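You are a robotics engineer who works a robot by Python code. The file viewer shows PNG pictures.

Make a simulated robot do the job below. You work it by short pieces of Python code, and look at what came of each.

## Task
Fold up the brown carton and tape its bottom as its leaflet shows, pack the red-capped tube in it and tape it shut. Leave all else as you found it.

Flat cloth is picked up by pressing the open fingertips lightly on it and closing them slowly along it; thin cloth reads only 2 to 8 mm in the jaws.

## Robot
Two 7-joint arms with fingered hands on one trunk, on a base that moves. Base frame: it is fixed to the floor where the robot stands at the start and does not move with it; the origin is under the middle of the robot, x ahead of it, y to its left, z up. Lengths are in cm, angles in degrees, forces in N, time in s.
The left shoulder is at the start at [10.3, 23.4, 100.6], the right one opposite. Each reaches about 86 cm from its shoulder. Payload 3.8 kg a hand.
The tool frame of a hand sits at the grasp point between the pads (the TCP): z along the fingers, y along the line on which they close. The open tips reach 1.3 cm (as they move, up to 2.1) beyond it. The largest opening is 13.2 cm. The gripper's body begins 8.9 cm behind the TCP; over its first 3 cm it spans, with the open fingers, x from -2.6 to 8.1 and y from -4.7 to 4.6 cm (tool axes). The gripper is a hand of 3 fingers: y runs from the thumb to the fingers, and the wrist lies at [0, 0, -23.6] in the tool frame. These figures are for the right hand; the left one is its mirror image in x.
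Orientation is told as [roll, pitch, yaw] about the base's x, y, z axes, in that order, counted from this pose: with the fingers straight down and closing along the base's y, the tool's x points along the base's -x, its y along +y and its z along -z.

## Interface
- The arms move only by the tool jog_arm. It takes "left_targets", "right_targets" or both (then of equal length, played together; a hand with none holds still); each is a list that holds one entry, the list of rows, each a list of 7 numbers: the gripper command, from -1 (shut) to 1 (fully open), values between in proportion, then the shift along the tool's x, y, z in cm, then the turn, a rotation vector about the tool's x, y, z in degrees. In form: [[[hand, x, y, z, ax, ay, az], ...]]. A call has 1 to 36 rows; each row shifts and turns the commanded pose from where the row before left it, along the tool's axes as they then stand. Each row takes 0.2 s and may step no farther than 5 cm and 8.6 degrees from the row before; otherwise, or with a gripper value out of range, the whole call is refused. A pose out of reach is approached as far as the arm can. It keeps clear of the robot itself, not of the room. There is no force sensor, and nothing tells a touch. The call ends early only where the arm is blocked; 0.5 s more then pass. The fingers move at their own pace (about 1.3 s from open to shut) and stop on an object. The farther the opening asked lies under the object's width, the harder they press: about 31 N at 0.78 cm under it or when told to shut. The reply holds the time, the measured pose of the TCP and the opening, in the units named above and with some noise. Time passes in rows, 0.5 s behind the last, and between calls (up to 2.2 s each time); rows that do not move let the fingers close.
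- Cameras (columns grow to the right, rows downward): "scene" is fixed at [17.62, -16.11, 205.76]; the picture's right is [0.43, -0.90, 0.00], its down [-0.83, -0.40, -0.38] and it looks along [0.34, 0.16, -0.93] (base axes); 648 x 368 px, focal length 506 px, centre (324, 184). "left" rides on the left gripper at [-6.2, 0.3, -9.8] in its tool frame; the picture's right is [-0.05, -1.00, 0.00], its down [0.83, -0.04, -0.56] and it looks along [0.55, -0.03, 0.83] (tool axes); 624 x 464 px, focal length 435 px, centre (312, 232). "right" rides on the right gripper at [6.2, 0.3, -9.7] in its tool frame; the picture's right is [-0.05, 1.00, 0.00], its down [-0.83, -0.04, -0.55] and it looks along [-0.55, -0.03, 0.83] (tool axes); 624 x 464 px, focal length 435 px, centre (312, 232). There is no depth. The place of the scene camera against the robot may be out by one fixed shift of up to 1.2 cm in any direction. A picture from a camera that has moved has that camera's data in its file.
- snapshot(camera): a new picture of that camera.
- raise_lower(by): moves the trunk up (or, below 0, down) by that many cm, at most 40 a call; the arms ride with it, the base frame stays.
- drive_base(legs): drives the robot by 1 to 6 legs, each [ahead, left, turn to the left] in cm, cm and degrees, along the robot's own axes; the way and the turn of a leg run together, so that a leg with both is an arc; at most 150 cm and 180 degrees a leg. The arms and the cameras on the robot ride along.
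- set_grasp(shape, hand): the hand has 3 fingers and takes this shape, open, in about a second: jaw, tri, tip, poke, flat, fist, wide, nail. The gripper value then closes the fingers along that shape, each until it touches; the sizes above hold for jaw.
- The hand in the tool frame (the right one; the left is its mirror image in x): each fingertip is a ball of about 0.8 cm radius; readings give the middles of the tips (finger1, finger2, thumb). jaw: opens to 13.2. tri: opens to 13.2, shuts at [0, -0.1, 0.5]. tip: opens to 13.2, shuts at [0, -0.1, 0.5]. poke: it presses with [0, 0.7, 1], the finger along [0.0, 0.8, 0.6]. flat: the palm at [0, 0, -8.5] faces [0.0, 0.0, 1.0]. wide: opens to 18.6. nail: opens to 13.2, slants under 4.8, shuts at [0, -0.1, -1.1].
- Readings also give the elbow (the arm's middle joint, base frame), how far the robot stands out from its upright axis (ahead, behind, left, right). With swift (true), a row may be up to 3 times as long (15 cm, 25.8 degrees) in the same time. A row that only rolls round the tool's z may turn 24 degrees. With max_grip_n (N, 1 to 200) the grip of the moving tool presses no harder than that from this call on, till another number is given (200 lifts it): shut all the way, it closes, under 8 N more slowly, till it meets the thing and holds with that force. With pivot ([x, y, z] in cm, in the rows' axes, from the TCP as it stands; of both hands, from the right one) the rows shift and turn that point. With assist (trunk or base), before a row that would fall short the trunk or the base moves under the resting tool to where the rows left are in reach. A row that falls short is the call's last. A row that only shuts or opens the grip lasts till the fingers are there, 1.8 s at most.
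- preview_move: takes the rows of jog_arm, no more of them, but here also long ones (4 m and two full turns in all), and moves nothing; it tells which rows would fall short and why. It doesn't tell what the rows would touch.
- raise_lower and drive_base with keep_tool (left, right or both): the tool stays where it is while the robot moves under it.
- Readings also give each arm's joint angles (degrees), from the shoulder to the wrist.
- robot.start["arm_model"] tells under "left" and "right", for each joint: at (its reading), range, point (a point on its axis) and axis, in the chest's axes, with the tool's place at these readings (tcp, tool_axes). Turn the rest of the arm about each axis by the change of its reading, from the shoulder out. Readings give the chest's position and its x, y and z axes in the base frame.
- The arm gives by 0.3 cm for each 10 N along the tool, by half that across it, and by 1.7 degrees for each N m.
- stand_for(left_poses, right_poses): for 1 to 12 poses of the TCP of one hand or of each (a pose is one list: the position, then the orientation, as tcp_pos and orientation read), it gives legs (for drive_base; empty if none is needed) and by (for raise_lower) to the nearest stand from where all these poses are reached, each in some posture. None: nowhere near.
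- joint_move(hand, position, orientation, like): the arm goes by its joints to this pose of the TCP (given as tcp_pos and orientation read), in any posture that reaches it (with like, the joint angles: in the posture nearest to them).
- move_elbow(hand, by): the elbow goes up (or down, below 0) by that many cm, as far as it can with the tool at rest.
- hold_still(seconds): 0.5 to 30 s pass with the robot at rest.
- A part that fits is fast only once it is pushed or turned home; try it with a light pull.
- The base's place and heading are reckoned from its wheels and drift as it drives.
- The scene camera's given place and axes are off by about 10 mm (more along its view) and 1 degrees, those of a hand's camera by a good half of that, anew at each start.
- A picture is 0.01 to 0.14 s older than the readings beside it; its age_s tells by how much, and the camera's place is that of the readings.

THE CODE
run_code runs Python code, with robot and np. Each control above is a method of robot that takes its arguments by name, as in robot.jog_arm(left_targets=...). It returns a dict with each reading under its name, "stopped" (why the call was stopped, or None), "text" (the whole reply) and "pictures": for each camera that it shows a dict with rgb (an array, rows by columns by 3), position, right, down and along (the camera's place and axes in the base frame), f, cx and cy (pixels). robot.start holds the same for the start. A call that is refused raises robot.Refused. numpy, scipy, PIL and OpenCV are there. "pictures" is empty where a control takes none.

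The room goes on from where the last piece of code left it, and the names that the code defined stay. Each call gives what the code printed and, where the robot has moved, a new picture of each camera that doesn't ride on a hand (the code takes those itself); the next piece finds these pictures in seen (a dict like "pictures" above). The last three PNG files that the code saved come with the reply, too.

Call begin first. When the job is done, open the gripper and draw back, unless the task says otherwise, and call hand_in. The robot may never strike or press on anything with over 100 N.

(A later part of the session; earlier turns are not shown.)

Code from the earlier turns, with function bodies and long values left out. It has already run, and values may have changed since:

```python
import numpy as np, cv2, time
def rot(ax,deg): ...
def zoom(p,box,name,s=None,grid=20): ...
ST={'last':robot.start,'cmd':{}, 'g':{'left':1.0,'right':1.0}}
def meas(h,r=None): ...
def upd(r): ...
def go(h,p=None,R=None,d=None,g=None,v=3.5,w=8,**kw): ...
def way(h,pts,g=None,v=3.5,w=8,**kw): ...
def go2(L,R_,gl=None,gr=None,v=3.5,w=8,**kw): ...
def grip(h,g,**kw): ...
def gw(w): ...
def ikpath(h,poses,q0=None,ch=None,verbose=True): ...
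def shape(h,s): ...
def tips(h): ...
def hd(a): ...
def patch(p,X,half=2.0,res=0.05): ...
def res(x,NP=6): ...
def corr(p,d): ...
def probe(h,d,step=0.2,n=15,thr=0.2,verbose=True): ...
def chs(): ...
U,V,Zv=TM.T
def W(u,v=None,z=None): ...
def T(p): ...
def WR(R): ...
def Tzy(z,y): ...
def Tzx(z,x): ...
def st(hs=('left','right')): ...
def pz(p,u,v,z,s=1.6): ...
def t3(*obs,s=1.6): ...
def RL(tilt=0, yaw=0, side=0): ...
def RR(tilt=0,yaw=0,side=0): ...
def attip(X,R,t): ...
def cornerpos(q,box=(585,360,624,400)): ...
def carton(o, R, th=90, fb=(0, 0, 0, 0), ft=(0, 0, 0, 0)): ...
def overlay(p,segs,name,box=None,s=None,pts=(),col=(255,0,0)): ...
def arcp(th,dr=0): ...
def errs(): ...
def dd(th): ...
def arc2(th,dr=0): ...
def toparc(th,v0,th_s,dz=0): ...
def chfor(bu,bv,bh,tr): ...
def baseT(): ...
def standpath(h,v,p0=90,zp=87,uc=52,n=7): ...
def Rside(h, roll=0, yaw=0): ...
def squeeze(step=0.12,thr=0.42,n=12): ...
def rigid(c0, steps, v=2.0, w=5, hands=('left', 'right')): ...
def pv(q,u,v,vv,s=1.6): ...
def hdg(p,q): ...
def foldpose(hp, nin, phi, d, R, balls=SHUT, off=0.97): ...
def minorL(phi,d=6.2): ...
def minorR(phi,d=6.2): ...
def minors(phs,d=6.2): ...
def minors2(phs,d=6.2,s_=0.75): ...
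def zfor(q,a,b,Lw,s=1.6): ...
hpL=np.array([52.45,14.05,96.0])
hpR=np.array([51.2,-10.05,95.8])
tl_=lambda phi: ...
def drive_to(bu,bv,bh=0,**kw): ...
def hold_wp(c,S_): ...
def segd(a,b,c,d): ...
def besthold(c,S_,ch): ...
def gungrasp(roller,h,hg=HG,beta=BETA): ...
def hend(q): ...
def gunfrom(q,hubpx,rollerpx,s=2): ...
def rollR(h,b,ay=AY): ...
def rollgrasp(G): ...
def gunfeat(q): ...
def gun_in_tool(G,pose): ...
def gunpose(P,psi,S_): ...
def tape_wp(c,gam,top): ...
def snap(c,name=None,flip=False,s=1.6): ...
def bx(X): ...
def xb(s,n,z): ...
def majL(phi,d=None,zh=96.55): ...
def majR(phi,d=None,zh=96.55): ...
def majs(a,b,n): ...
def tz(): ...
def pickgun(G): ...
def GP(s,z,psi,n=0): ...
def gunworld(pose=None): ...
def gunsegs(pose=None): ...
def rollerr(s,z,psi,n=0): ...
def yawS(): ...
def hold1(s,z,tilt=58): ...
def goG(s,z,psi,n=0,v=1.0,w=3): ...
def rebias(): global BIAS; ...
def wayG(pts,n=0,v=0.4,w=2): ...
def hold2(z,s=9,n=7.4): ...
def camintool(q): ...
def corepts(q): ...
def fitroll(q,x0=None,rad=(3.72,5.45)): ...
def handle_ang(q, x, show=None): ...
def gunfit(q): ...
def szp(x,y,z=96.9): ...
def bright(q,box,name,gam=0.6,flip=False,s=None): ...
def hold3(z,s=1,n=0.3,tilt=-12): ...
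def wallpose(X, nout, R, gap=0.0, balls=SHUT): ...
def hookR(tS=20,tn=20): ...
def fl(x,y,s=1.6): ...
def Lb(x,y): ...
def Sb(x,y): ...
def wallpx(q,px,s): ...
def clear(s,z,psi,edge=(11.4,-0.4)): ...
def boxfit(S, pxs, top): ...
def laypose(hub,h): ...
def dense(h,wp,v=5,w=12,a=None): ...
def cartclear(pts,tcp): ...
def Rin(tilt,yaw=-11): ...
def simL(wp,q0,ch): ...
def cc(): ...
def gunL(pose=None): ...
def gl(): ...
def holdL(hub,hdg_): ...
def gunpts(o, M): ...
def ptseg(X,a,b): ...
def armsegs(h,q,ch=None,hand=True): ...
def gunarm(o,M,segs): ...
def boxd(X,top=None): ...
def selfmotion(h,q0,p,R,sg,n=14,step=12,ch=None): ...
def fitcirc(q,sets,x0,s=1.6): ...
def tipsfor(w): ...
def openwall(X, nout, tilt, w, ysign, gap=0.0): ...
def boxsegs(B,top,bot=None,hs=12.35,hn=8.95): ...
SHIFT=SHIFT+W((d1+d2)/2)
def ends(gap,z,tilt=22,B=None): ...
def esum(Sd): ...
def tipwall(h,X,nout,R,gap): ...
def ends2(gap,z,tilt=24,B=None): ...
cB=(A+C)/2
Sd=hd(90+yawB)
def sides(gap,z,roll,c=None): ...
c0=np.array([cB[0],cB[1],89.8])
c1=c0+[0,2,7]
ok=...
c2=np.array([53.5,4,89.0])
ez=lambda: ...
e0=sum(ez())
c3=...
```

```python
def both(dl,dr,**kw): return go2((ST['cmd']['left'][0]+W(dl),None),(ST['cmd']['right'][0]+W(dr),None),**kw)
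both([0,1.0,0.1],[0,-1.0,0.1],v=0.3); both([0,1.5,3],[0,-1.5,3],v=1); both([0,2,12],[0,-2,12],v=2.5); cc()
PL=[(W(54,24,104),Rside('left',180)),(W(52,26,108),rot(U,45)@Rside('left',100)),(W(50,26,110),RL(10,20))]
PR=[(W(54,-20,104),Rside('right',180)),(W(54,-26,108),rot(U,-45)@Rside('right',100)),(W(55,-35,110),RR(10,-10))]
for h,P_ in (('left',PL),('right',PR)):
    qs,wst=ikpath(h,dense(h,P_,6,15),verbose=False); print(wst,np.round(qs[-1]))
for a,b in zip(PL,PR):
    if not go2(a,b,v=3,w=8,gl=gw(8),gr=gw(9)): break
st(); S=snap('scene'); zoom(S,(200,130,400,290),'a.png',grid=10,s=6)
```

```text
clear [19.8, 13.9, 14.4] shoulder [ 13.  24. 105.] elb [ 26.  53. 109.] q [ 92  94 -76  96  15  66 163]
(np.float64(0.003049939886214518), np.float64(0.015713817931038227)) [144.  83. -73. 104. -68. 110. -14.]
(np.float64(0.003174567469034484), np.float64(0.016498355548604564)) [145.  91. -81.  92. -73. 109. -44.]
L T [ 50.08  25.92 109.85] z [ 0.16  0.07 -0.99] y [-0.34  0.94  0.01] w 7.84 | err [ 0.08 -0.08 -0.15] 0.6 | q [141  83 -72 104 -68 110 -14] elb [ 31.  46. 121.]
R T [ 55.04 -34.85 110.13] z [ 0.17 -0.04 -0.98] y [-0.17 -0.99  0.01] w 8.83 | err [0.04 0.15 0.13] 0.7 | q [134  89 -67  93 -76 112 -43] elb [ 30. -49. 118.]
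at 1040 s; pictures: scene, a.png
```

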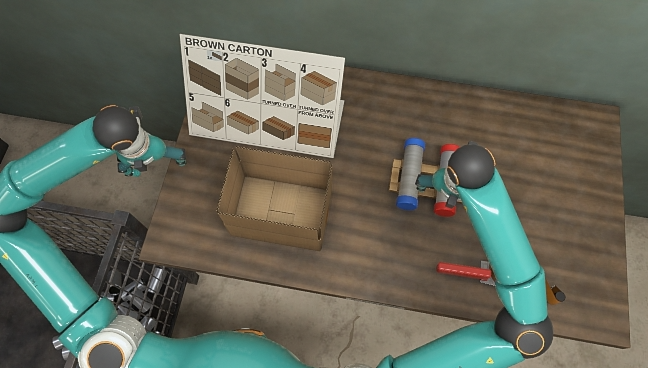

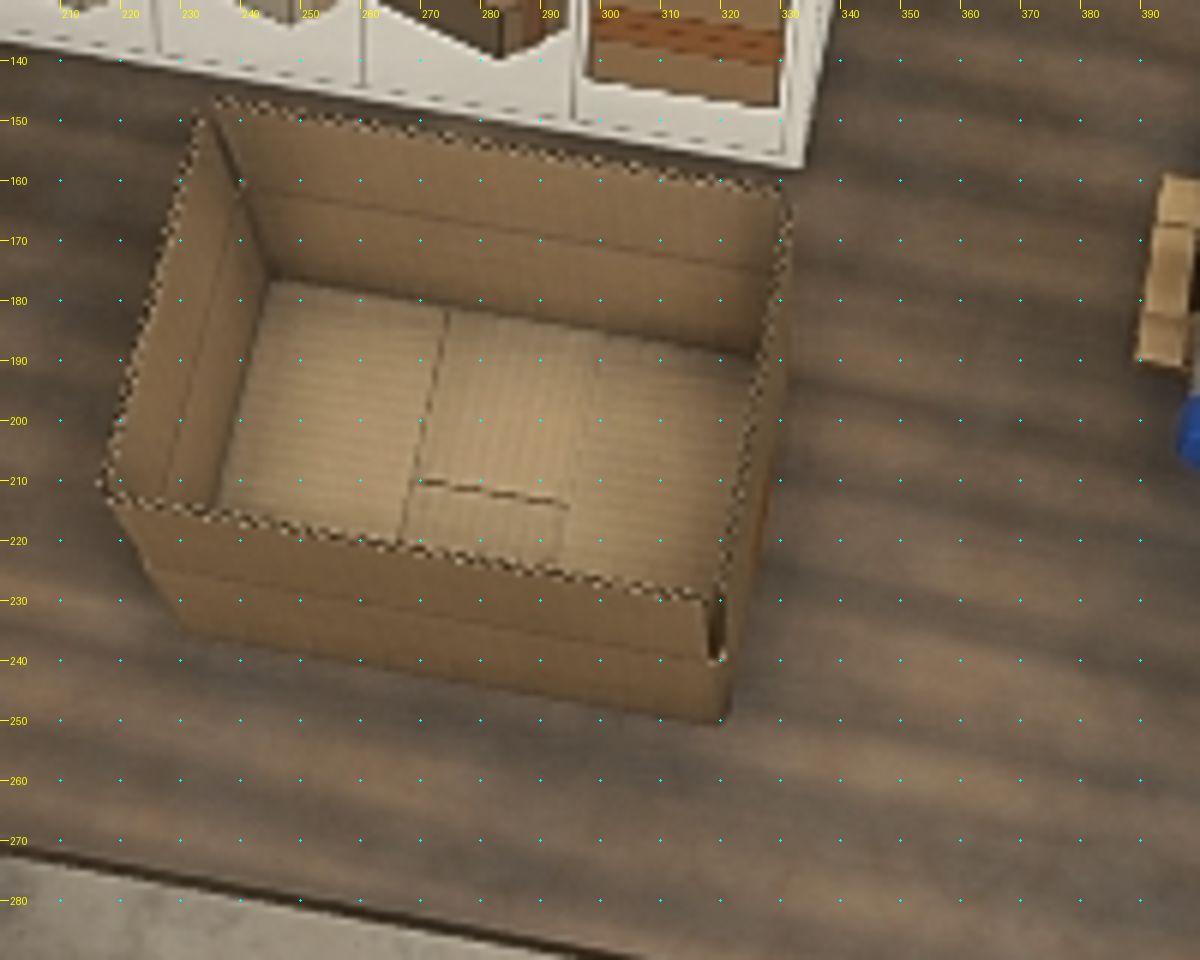

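```python
go('left',W(42,36,112),RL(15,10),v=3.5)
drive_to(10,-13,0); st()
go('right',W(68,-39.5,98),RR(-8,0),v=3,g=gw(8)); qr=snap('right','a')
go('right',W(64,-36,98),RR(0,0),v=3); qr2=snap('right','b'); st(['right'])
```

```text
base [ 10.4 -12.6   0.2] None {}
L T [ 48.59  22.85 111.97] z [ 0.25  0.04 -0.97] y [-0.16  0.99  0.  ] w 7.84 | err [0. 0. 0.] 0.0 | q [141 106 -64 115 -65 114 -34] elb [ 27.  40. 117.]
R T [ 60.81 -48.13 110.1 ] z [ 0.17 -0.04 -0.98] y [-0.18 -0.98  0.01] w 8.83 | err [0. 0. 0.] 0.0 | q [134  89 -67  92 -76 112 -43] elb [ 36. -62. 118.]
R T [ 63.9  -35.8   98.14] z [-0. -0. -1.] y [ 0. -1.  0.] w 7.95 | err [-0.1   0.2   0.14] 0.2 | q [126  73 -75  93 -73 100 -40] elb [ 43. -56. 116.]
at 1046 s; pictures: scene, a.png, b.png
```

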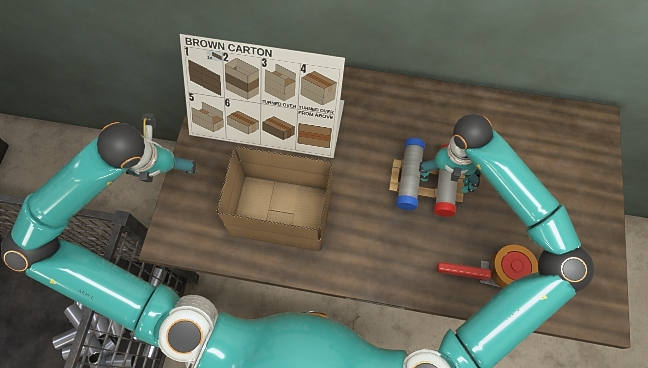

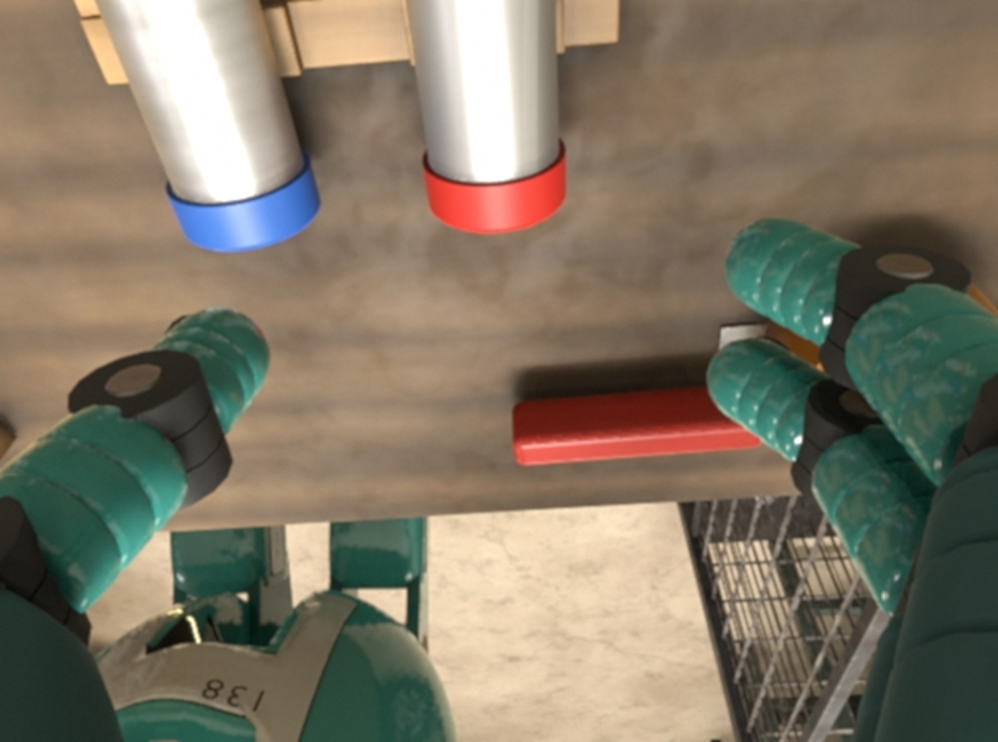

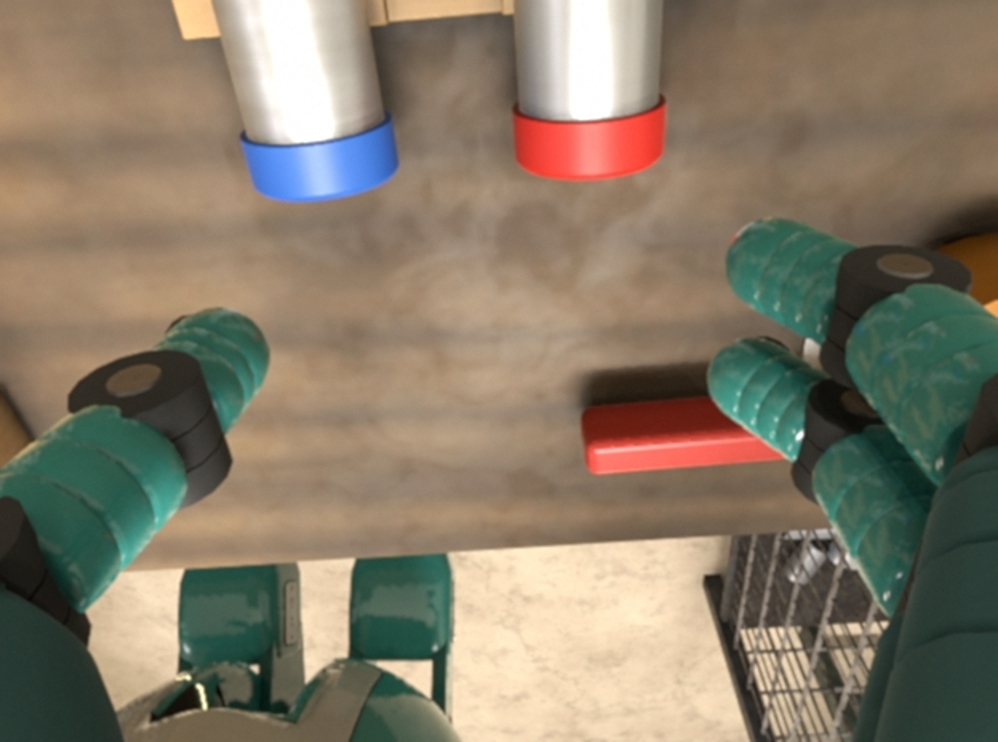

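```python
go('right',W(70,-39.5,99),RR(22,0),v=3); qr3=snap('right','a')
for q_,pxs in ((qr,[(423,158),(566,143),(414,5),(556,5)]),(qr2,[(513,108),(666,97)])):
    print([pz(q_,*p,81.3) for p in pxs])
print(t3((qr,495,233),(qr2,585,180)))
```

```text
[array([ 63.99, -36.48,  81.3 ]), array([ 64.21, -42.09,  81.3 ]), array([ 69.45, -36.92,  81.3 ]), array([ 69.13, -41.76,  81.3 ])]
[array([ 64.1 , -36.52,  81.3 ]), array([ 64.12, -42.16,  81.3 ])]
(array([ 61.97, -39.04,  83.78]), array([0.13, 0.13]))
at 1048 s; pictures: scene, a.png
```

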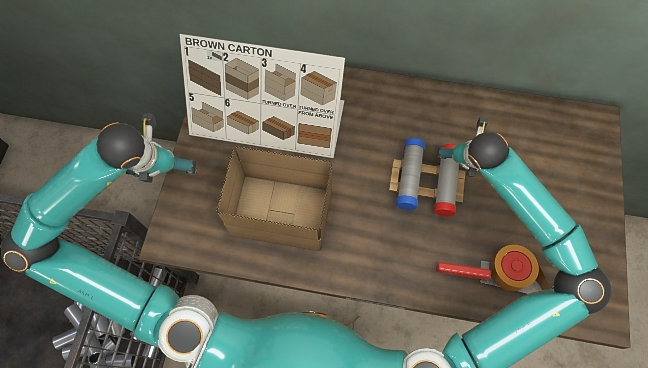

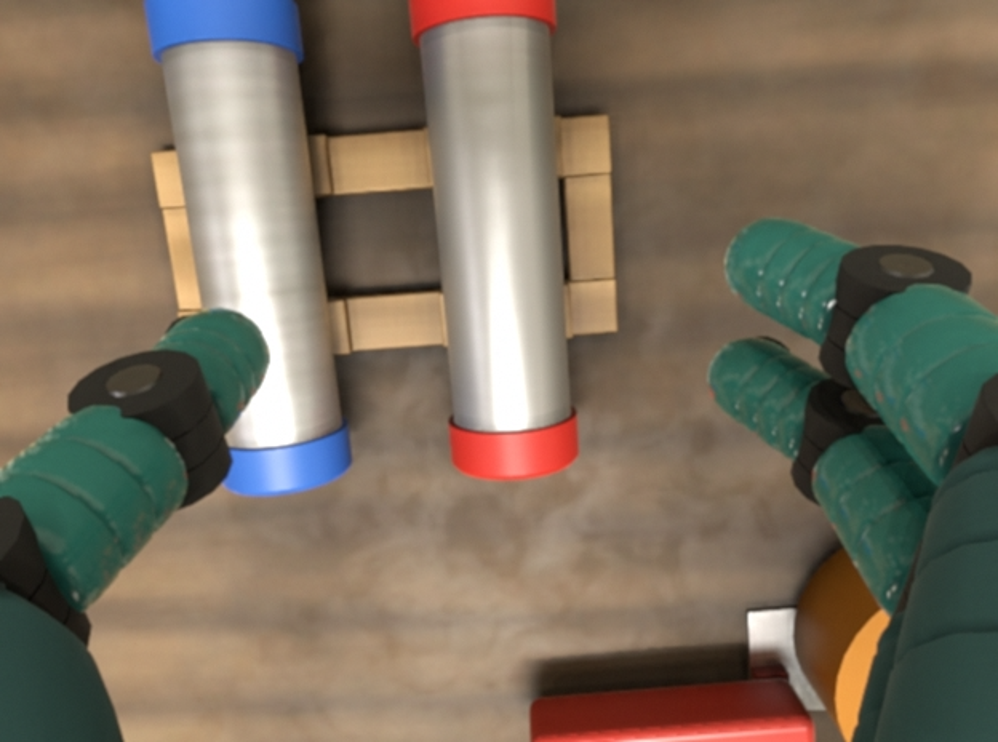

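```python
a1=(pz(qr3,416,40,81.3)+pz(qr3,556,30,81.3))/2; a2=(pz(qr3,449,420,81.3)+pz(qr3,576,410,81.3))/2; print(a1,a2,'rack',pz(qr3,152,153,79.2),pz(qr3,610,115,79.2))
RACK_now=pz(qr3,152,153,79.2)
ct=(a1+a2)/2; yt=np.degrees(np.arctan2(*(a1-a2)[1::-1])); print(ct,yt)
Rt=RR(0,yt); pt=W(ct+[0,0,0.3])
go('right',pt+[0,0,9],Rt,v=2.5,g=gw(7.4)); e=meas('right')[0]-ST['cmd']['right'][0]
go('right',pt-e*[1,1,0]+[0,0,3],Rt,v=1.5); go('right',pt-e*[1,1,0],Rt,v=0.7); st(['right']); print(T(tips('right')))
qr=snap('right','a')
```

```text
[ 79.51 -39.04  81.3 ] [ 63.96 -39.15  81.3 ] rack [ 76.23 -23.99  79.2 ] [ 76.48 -44.11  79.2 ]
[ 71.73 -39.09  81.3 ] 0.41184535045514936
R T [ 71.6  -39.25  81.67] z [-0.  0. -1.] y [ 0.01 -1.   -0.  ] w 7.43 | err [0.02 0.18 0.07] 0.1 | q [111  66 -80  78 -84  84 -53] elb [ 46. -55. 108.]
[[ 72.84 -43.67  81.06]
 [ 70.4  -43.76  80.99]
 [ 71.58 -34.64  81.34]]
at 1053 s; pictures: scene, a.png
```

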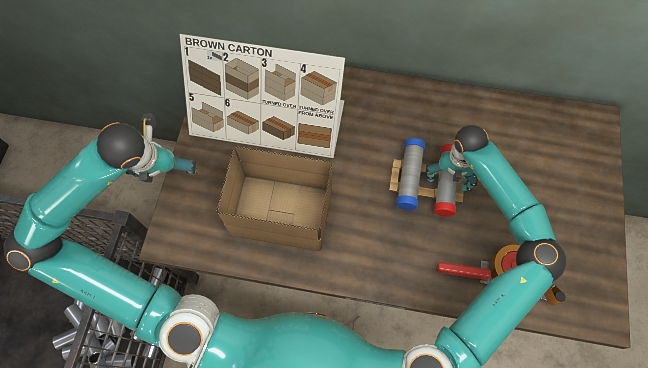

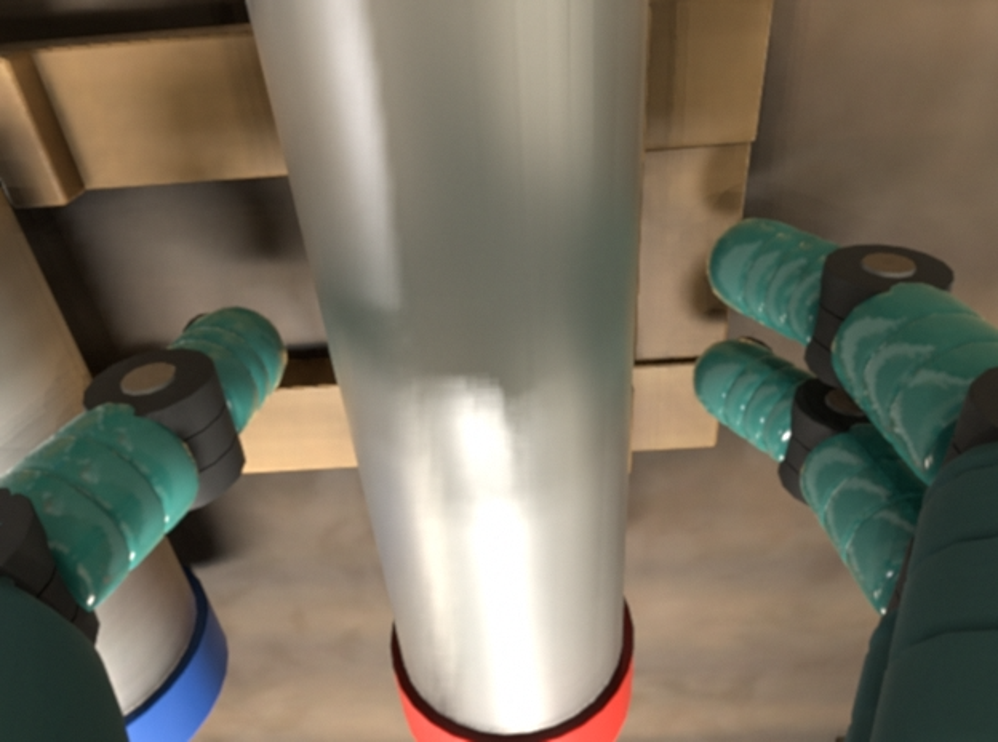

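```python
go('right',d=W(0,0.15,-0.1)); grip('right',-1,max_grip_n=22); upd(robot.hold_still(seconds=1.0)); st(['right']); PT0=meas('right')
go('right',d=[0,0,3],v=0.6); st(['right']); qr=snap('right','a')
go('right',d=[0,0,19],v=2); st(['right']); qr2=snap('right','b')
S=snap('scene'); zoom(S,(200,130,400,290),'c.png',grid=10,s=6)
```

```text
R T [ 71.62 -39.16  81.43] z [ 0.  0. -1.] y [ 0.01 -1.    0.  ] w 4.24 | err [ 0.04  0.12 -0.07] 0.0 | q [111  66 -80  79 -84  84 -53] elb [ 46. -55. 108.]
R T [ 71.52 -39.11  84.57] z [-0.  0. -1.] y [ 0.01 -1.   -0.  ] w 4.24 | err [-0.06  0.17  0.07] 0.1 | q [114  67 -79  78 -82  88 -53] elb [ 46. -55. 109.]
R T [ 71.45 -39.18 103.72] z [-0.  0. -1.] y [ 0.01 -1.   -0.  ] w 4.24 | err [-0.13  0.1   0.22] 0.1 | q [132  63 -76  63 -78 108 -59] elb [ 46. -51. 117.]
at 1060 s; pictures: scene, a.png, b.png, c.png
```

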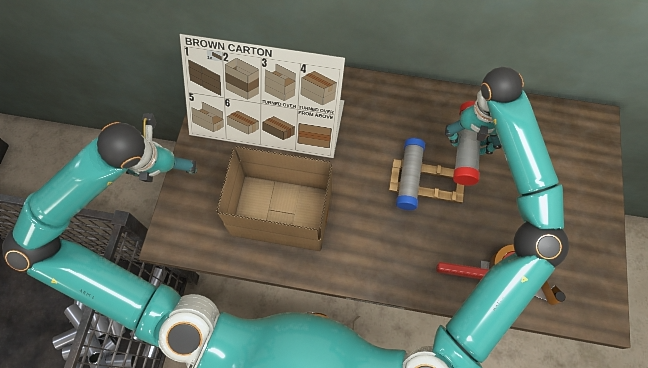

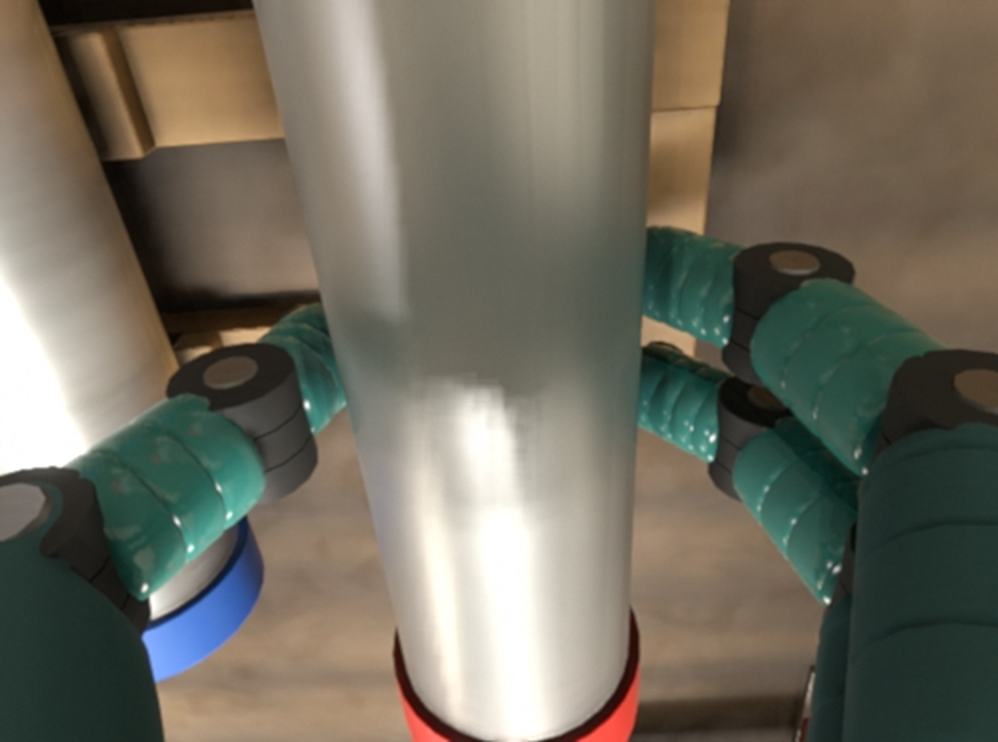

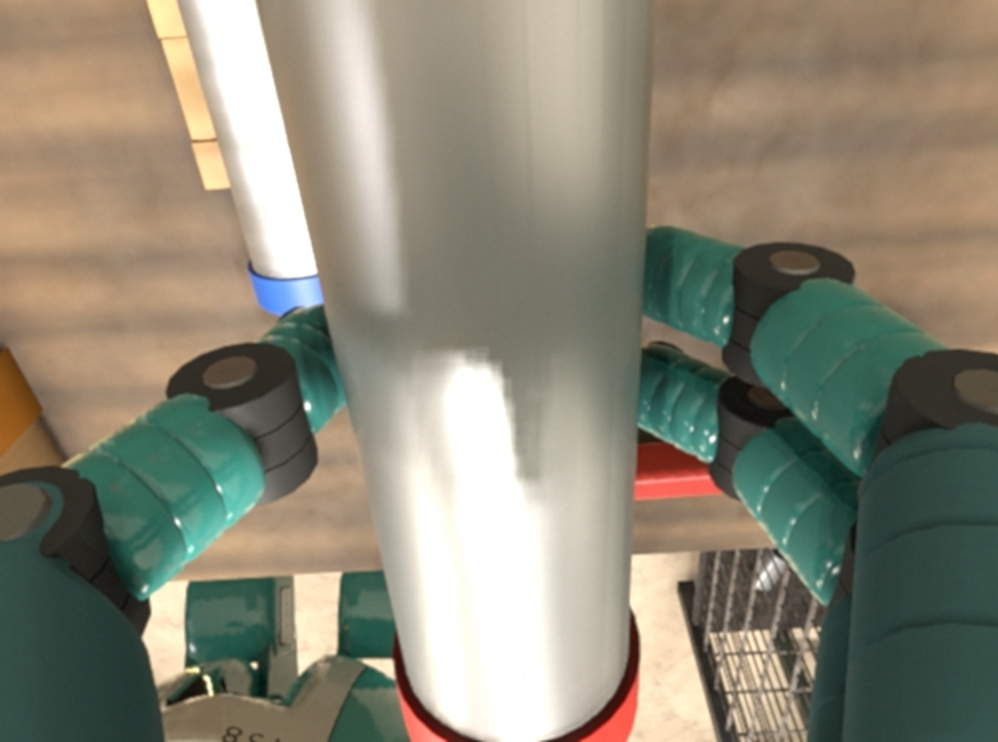

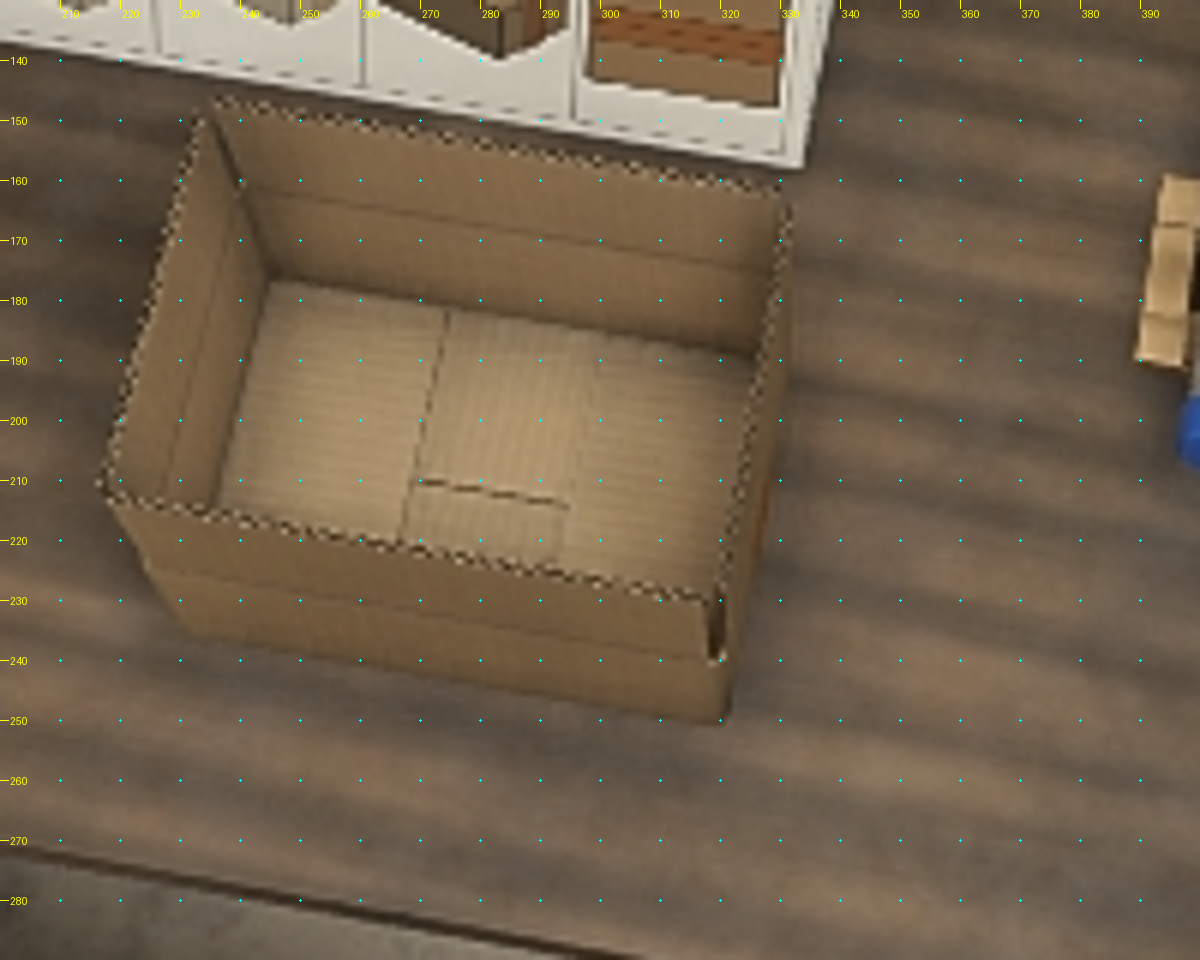

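```python
SHIFT=SHIFT+W((RACK_now-[75.88,-24.33,79.2])*[1,1,0]); RACK_ref=RACK_now.copy(); S=snap('scene')
BX=boxfit(S,[(236,147),(330.2,161.5),(317.3,229.6),(218,213)],97.1); Sx,Nx=BX['S'],BX['n']
print([pz(S,*p,78.3,1) for p in ((231.3,236),(321,250.5))],[pz(S,*p,88.4,1) for p in ((224,224.5),(319.5,240.2),(240.5,161.5))])
hb=np.degrees(np.arctan2(Sx[1],Sx[0])); Rb=RR(0,hb); cb=BX['c']
wp=[(W(62,-20,106),RR(0,45)),(W(cb+[0,0,104]),Rb)]
qs,wst=ikpath('right',dense('right',wp+[(W(cb+[0,0,82.3]),Rb)],8,20)); print(wst)
print(min(segd(a,b,c,d)-r1-r2 for q_ in qs for a,b,r1 in armsegs('right',q_) for c,d,r2 in armsegs('left',ST['last']['left_joint angles'])))
go('left',W(50,30,108),RL(10,10),v=3)
way('right',wp,v=2.5,w=6); st()
ql=snap('left','a'); S=snap('scene'); zoom(S,(200,130,400,290),'c.png',grid=10,s=6)
```

```text
size 23.34942277527033 17.29020149527893 angle 90.02332936546958
c [55.56  3.34  0.  ] heading 89.99924407029783
[array([46.81, 15.35, 78.3 ]), array([47.  , -8.79, 78.3 ])] [array([46.78, 15.28, 88.4 ]), array([46.87, -8.66, 88.4 ]), array([64.14, 15.31, 88.4 ])]
[136  62 -78  72 -72 107 -62] 0.0 0.0 elb [ 57. -37. 119.]
[139  58 -80  78 -68 105 -66] 0.0 0.0 elb [ 57. -34. 120.]
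[143  52 -80  81 -64 103 -72] 0.0 0.0 elb [ 57. -31. 122.]
[145  44 -80  79 -63 101 -77] 0.0 0.0 elb [ 56. -27. 122.]
[146  36 -80  74 -63 100 -85] 0.0 0.0 elb [ 55. -22. 122.]
[148  26 -80  67 -63  99 -94] 0.0 0.0 elb [ 53. -17. 122.]
[ 149   16  -79   56  -63  100 -105] 0.0 0.0 elb [ 50. -12. 121.]
[ 143   17  -82   66  -66   92 -100] 0.0 0.0 elb [ 53. -12. 118.]
[138  17 -86  71 -70  85 -97] 0.0 0.0 elb [ 54. -12. 115.]
[132  15 -90  73 -75  79 -96] 0.0 0.0 elb [ 55. -12. 111.]
(np.float64(0.0029390431136979245), np.float64(0.012925306077346616))
7.020985623999486
L T [ 50.09  29.97 108.07] z [ 0.17  0.03 -0.98] y [-0.18  0.98 -0.  ] w 7.84 | err [ 0.09 -0.03  0.07] 0.3 | q [139 112 -72 109 -69 112 -49] elb [ 24.  41. 115.]
R T [ 55.74   3.62 104.25] z [-0. -0. -1.] y [ 1. -0. -0.] w 4.24 | err [0.17 0.28 0.25] 0.2 | q [ 147   14  -73   55  -69  104 -104] elb [ 46. -24. 120.]
at 1065 s; pictures: scene, a.png, c.png
```

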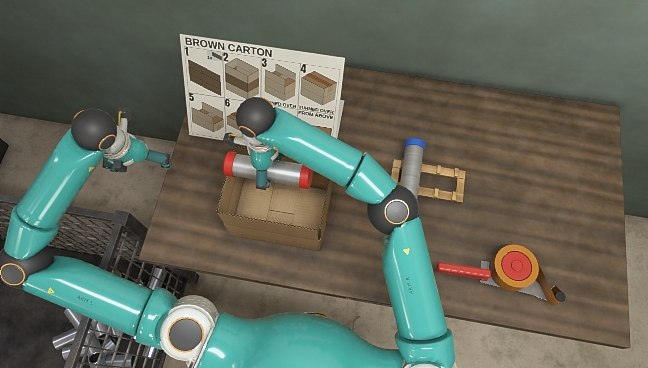

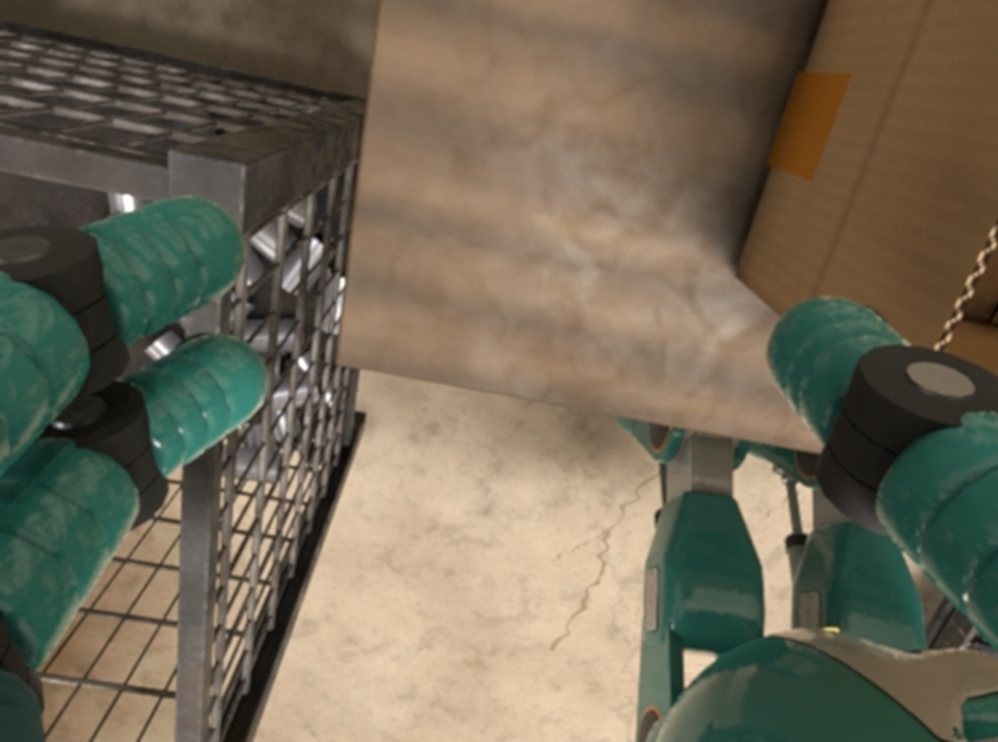

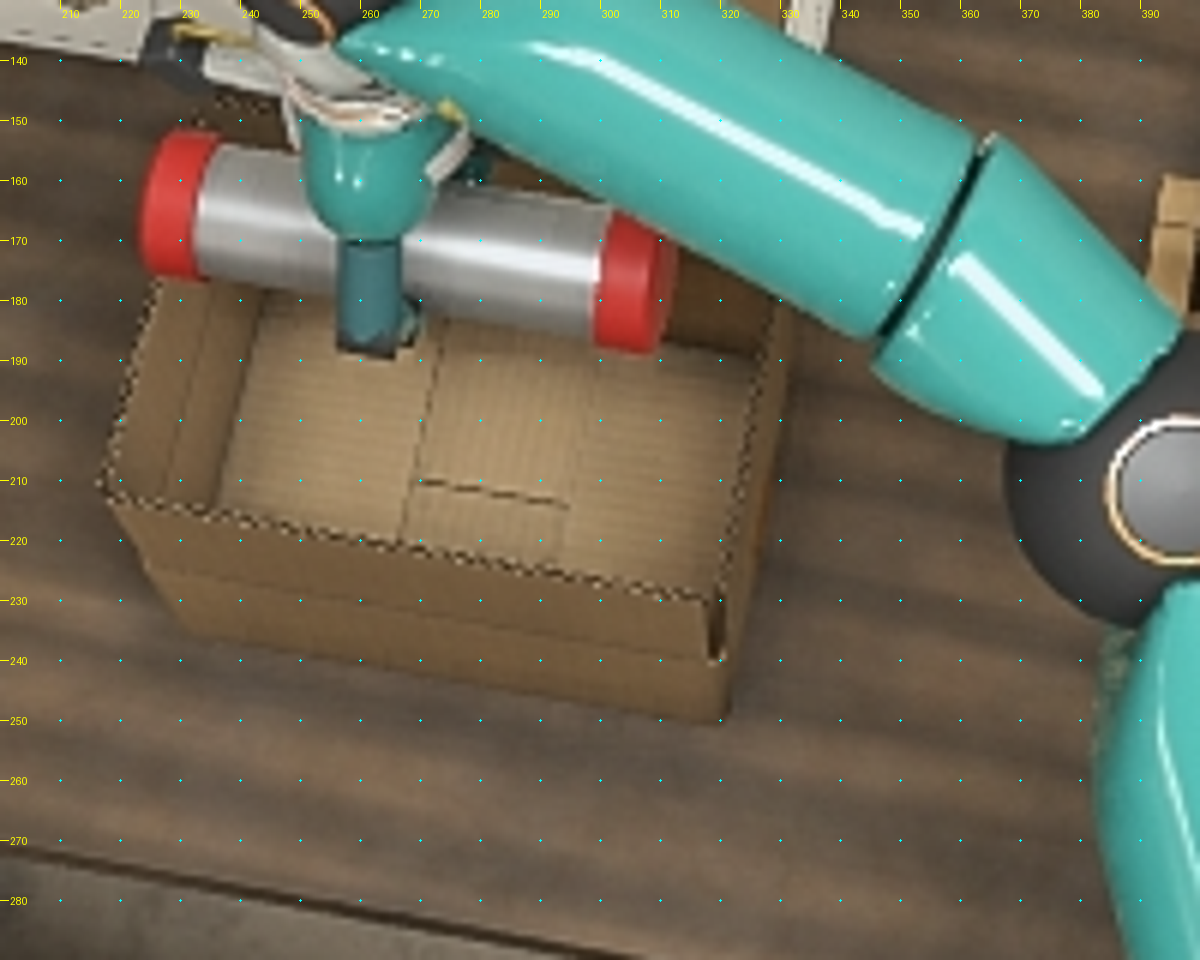

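```python
print(pz(ql,738,275,78.4))
e=T(meas('right')[0]-ST['cmd']['right'][0])*[1,1,0]
go('right',W(cb-e+[0,0,96]),Rb,v=1.2); errs(); S=snap('scene'); zoom(S,(200,130,400,290),'c.png',grid=10,s=6)
go('right',W(cb-e+[0,0,88]),Rb,v=1.0); errs()
go('right',W(cb-e+[0,0,83.3]),Rb,v=0.8); errs(); st(['right']); qr=snap('right','a')
```

```text
[45.97 14.7  78.4 ]
Lerr [ 0.09 -0.03  0.07] Rerr [-0.05  0.09  0.06] [0.02, -4.94, 0.4] [[1.24, 2.92, 0.51], [-1.27, 2.87, 0.48], [-0.02, -3.0, 0.46]]
Lerr [ 0.09 -0.04  0.07] Rerr [0.04 0.1  0.11] [0.02, -4.94, 0.4] [[1.24, 2.92, 0.51], [-1.27, 2.87, 0.48], [-0.02, -3.0, 0.46]]
Lerr [ 0.09 -0.04  0.07] Rerr [-0.03  0.19  0.11] [0.02, -4.94, 0.4] [[1.24, 2.92, 0.51], [-1.27, 2.87, 0.48], [-0.02, -3.0, 0.46]]
R T [55.36  3.25 83.41] z [-0.  0. -1.] y [ 1. -0. -0.] w 4.24 | err [-0.03  0.19  0.11] 0.1 | q [128  15 -83  74 -81  84 -94] elb [ 50. -26. 110.]
at 1071 s; pictures: scene, c.png, a.png
```

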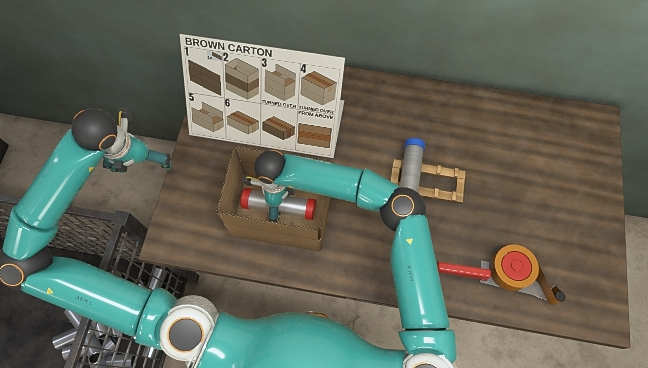

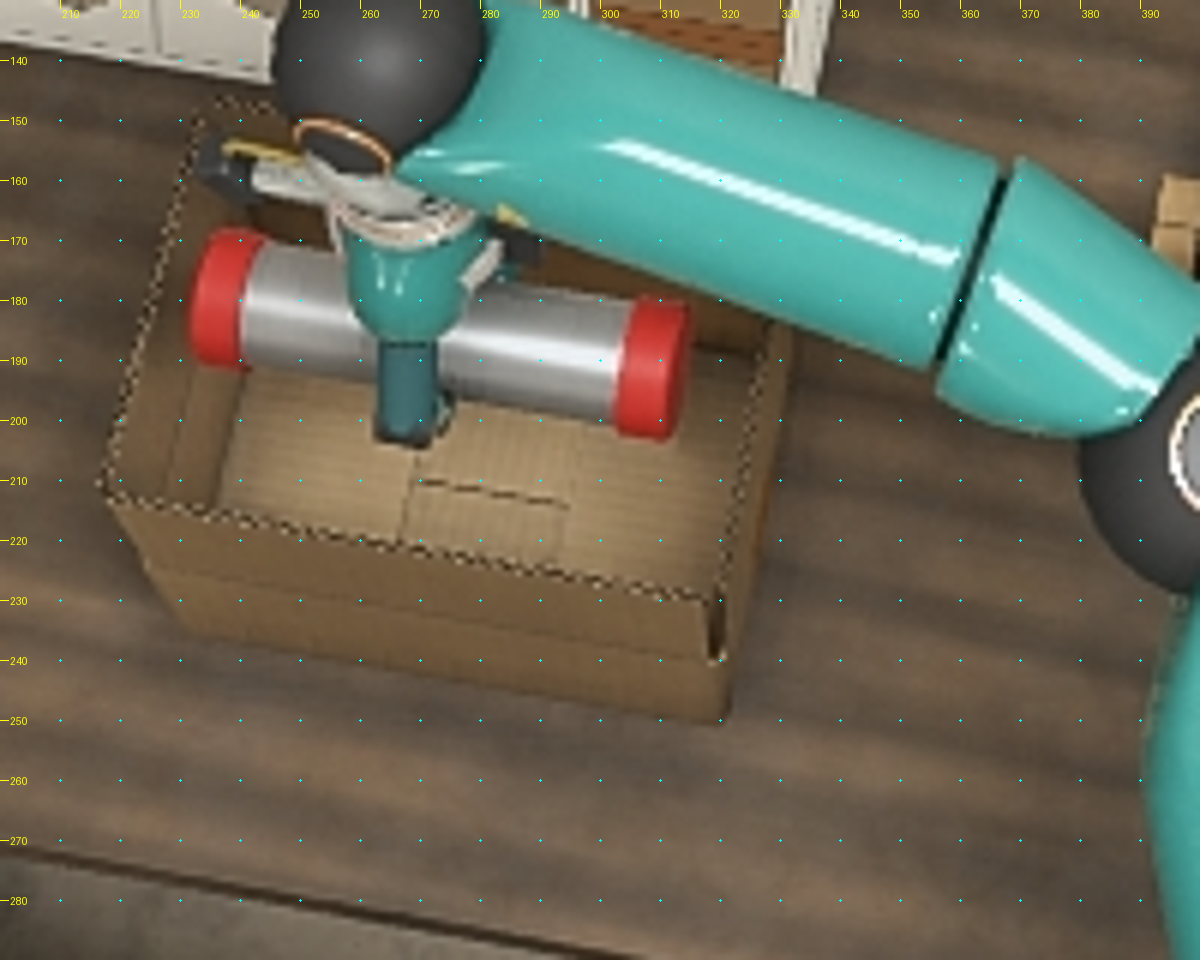

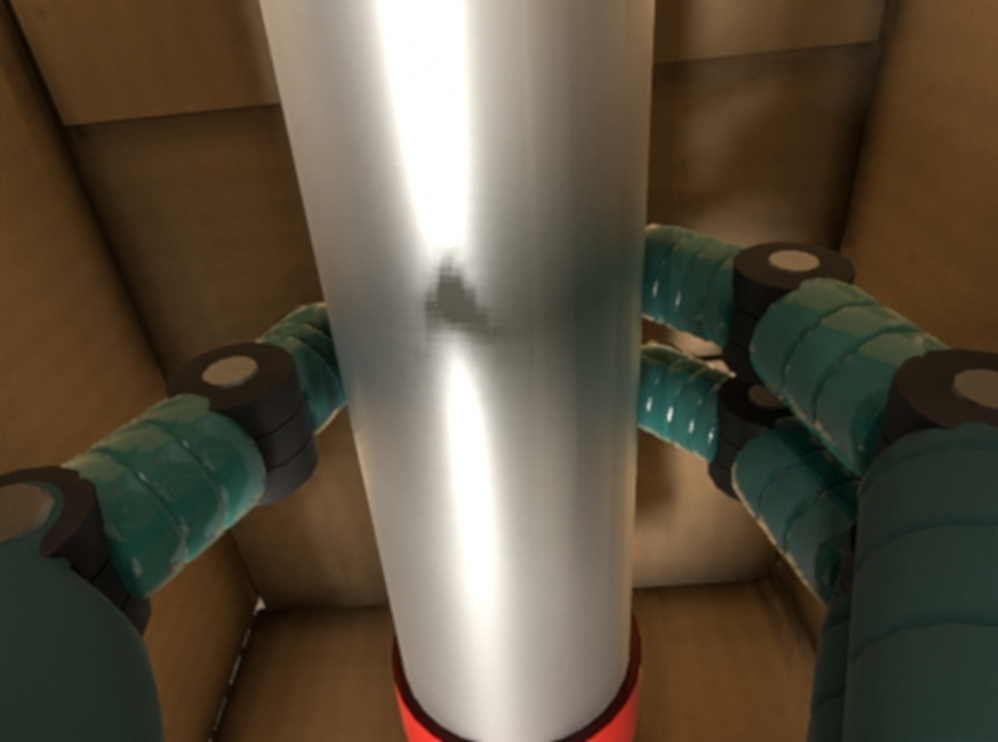

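```python
e0=(meas('right')[0]-ST['cmd']['right'][0])[2]
for i in range(9):
    go('right',d=[0,0,-0.25],v=0.3); e=(meas('right')[0]-ST['cmd']['right'][0])[2]; print(round(T(meas('right')[0])[2],2),round(e,2))
    if e>0.3: break
go('right',d=[0,0,0.15]); grip('right',gw(6.4)); upd(robot.hold_still(seconds=0.7)); st(['right'])
go('right',d=[0,0,5],v=0.8); go('right',d=[0,0,17],v=2); st(['right'])
qr=snap('right','a'); S=snap('scene'); zoom(S,(200,130,400,290),'c.png',grid=10,s=6)
```

```text
83.11 0.06
82.86 0.06
82.77 0.22
82.43 0.13
82.26 0.21
82.04 0.24
81.86 0.31
R T [55.53  3.23 81.85] z [ 0.  0. -1.] y [ 1. -0.  0.] w 6.28 | err [0.14 0.16 0.15] 0.1 | q [128  15 -85  74 -81  82 -94] elb [ 51. -26. 109.]
R T [ 55.4    3.15 103.64] z [-0.  0. -1.] y [ 1. -0. -0.] w 6.28 | err [ 0.01  0.08 -0.06] 0.2 | q [ 147   16  -74   58  -68  102 -102] elb [ 47. -25. 120.]
at 1081 s; pictures: scene, a.png, c.png
```

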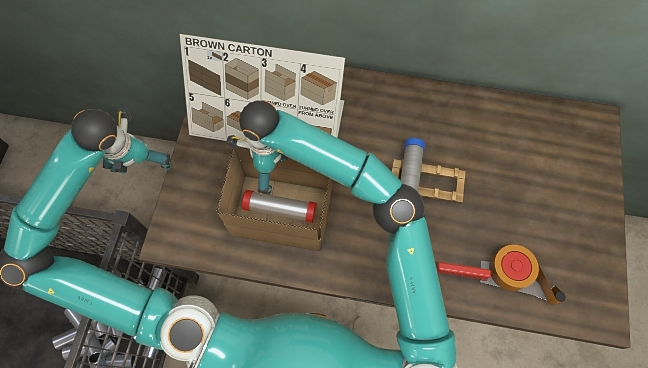

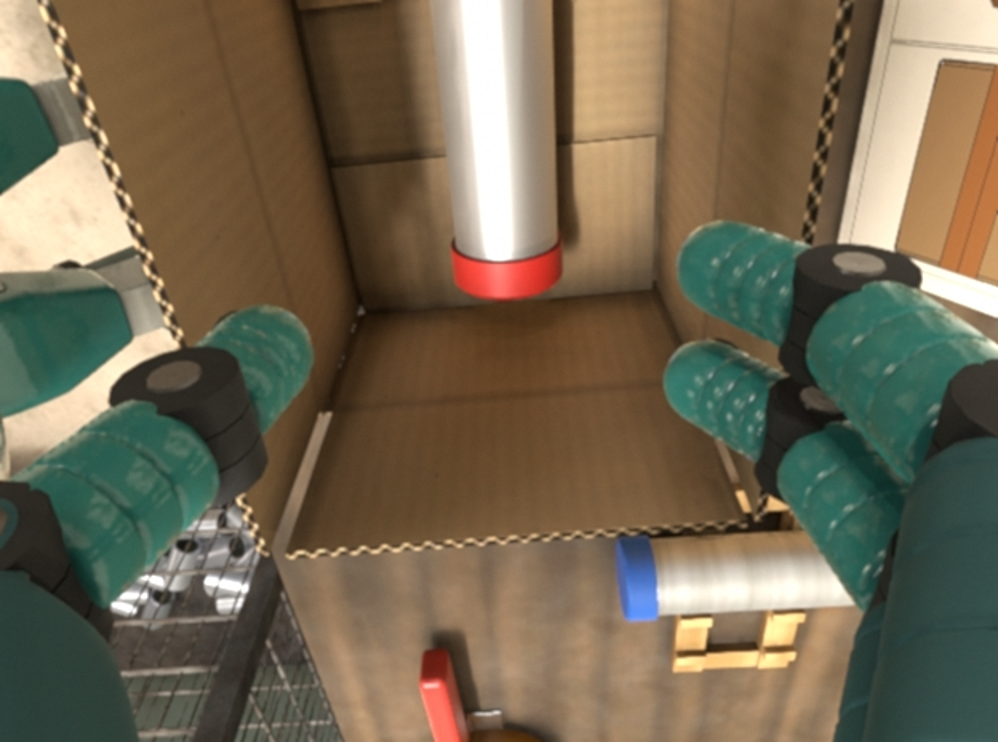

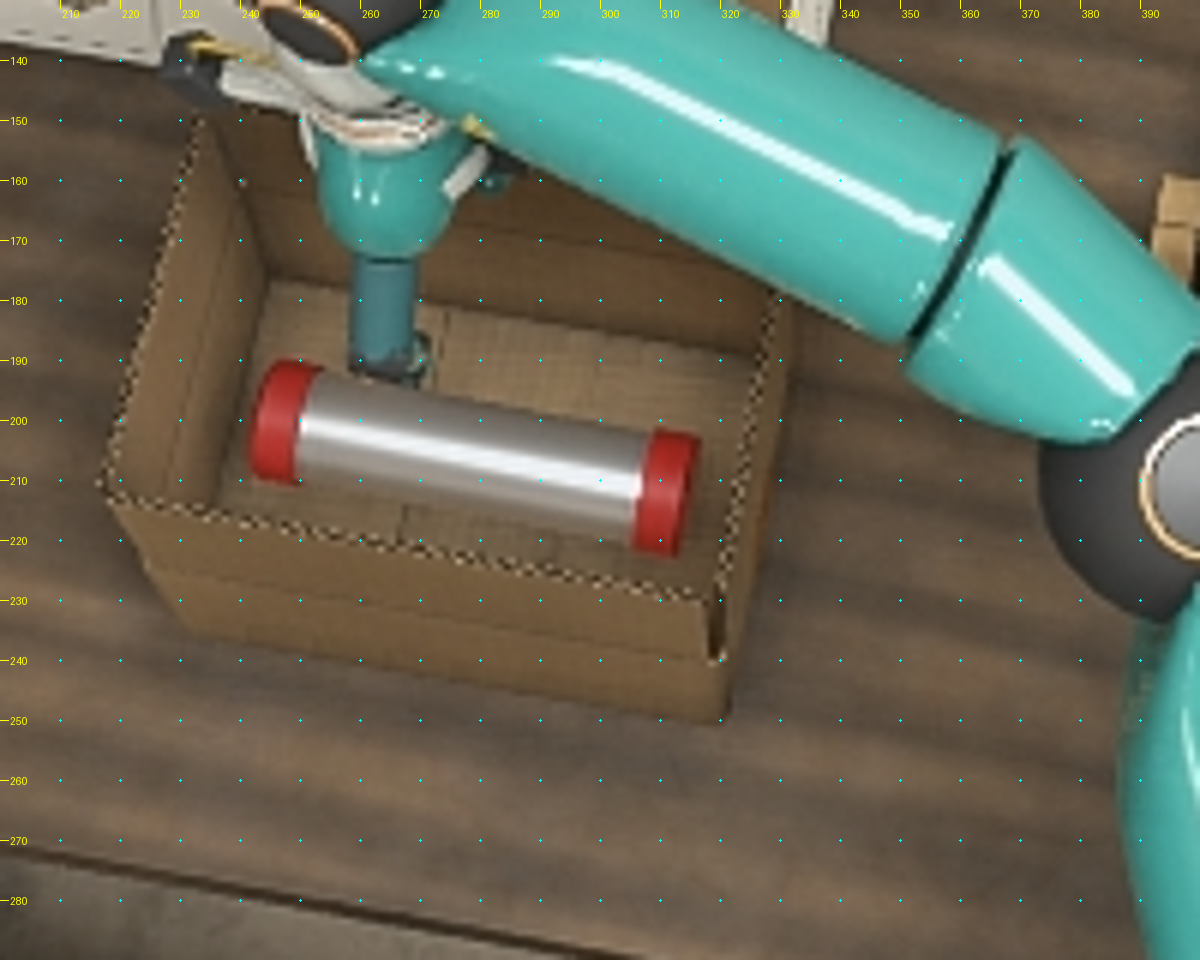

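```python
print(hpL,hpR)
go('right',W(60,-32,106),RR(25,90),v=3.5); go('left',W(60,14,108),RL(25,-90),v=3.5,w=8)
drive_to(5,3,0); st()
go2((W(55.5,25,101),RL(25,-90)),(W(55.5,-18.5,101),RR(25,90)),v=2.5,gl=gw(9),gr=gw(9)); st()
ql=snap('left','a'); qr=snap('right','b')
```

```text
[52.45 14.05 96.  ] [ 51.2  -10.05  95.8 ]
base [ 5.1  2.4 -0.3] None {}
L T [ 54.75  29.3  107.93] z [-0.   -0.43 -0.9 ] y [ 1. -0. -0.] w 7.84 | err [0. 0. 0.] 0.0 | q [ 130   89  -71   88  -50   98 -142] elb [ 31.  51. 117.]
R T [ 54.66 -16.93 106.06] z [-0.    0.42 -0.91] y [ 1. -0. -0.] w 6.28 | err [0. 0. 0.] 0.0 | q [ 121   82  -57   96  -56   95 -128] elb [ 35. -45. 114.]
L T [ 55.44  24.92 100.89] z [-0.   -0.42 -0.91] y [ 1. -0. -0.] w 8.89 | err [-0.06 -0.08 -0.11] 0.4 | q [ 123   87  -72   98  -54   86 -138] elb [ 32.  52. 115.]
R T [ 55.48 -18.48 100.99] z [ 0.    0.42 -0.91] y [ 1.   -0.01  0.  ] w 8.8 | err [-0.02  0.02 -0.01] 0.3 | q [ 113   84  -58   98  -58   90 -133] elb [ 33. -46. 113.]
at 1091 s; pictures: scene, a.png, b.png
```

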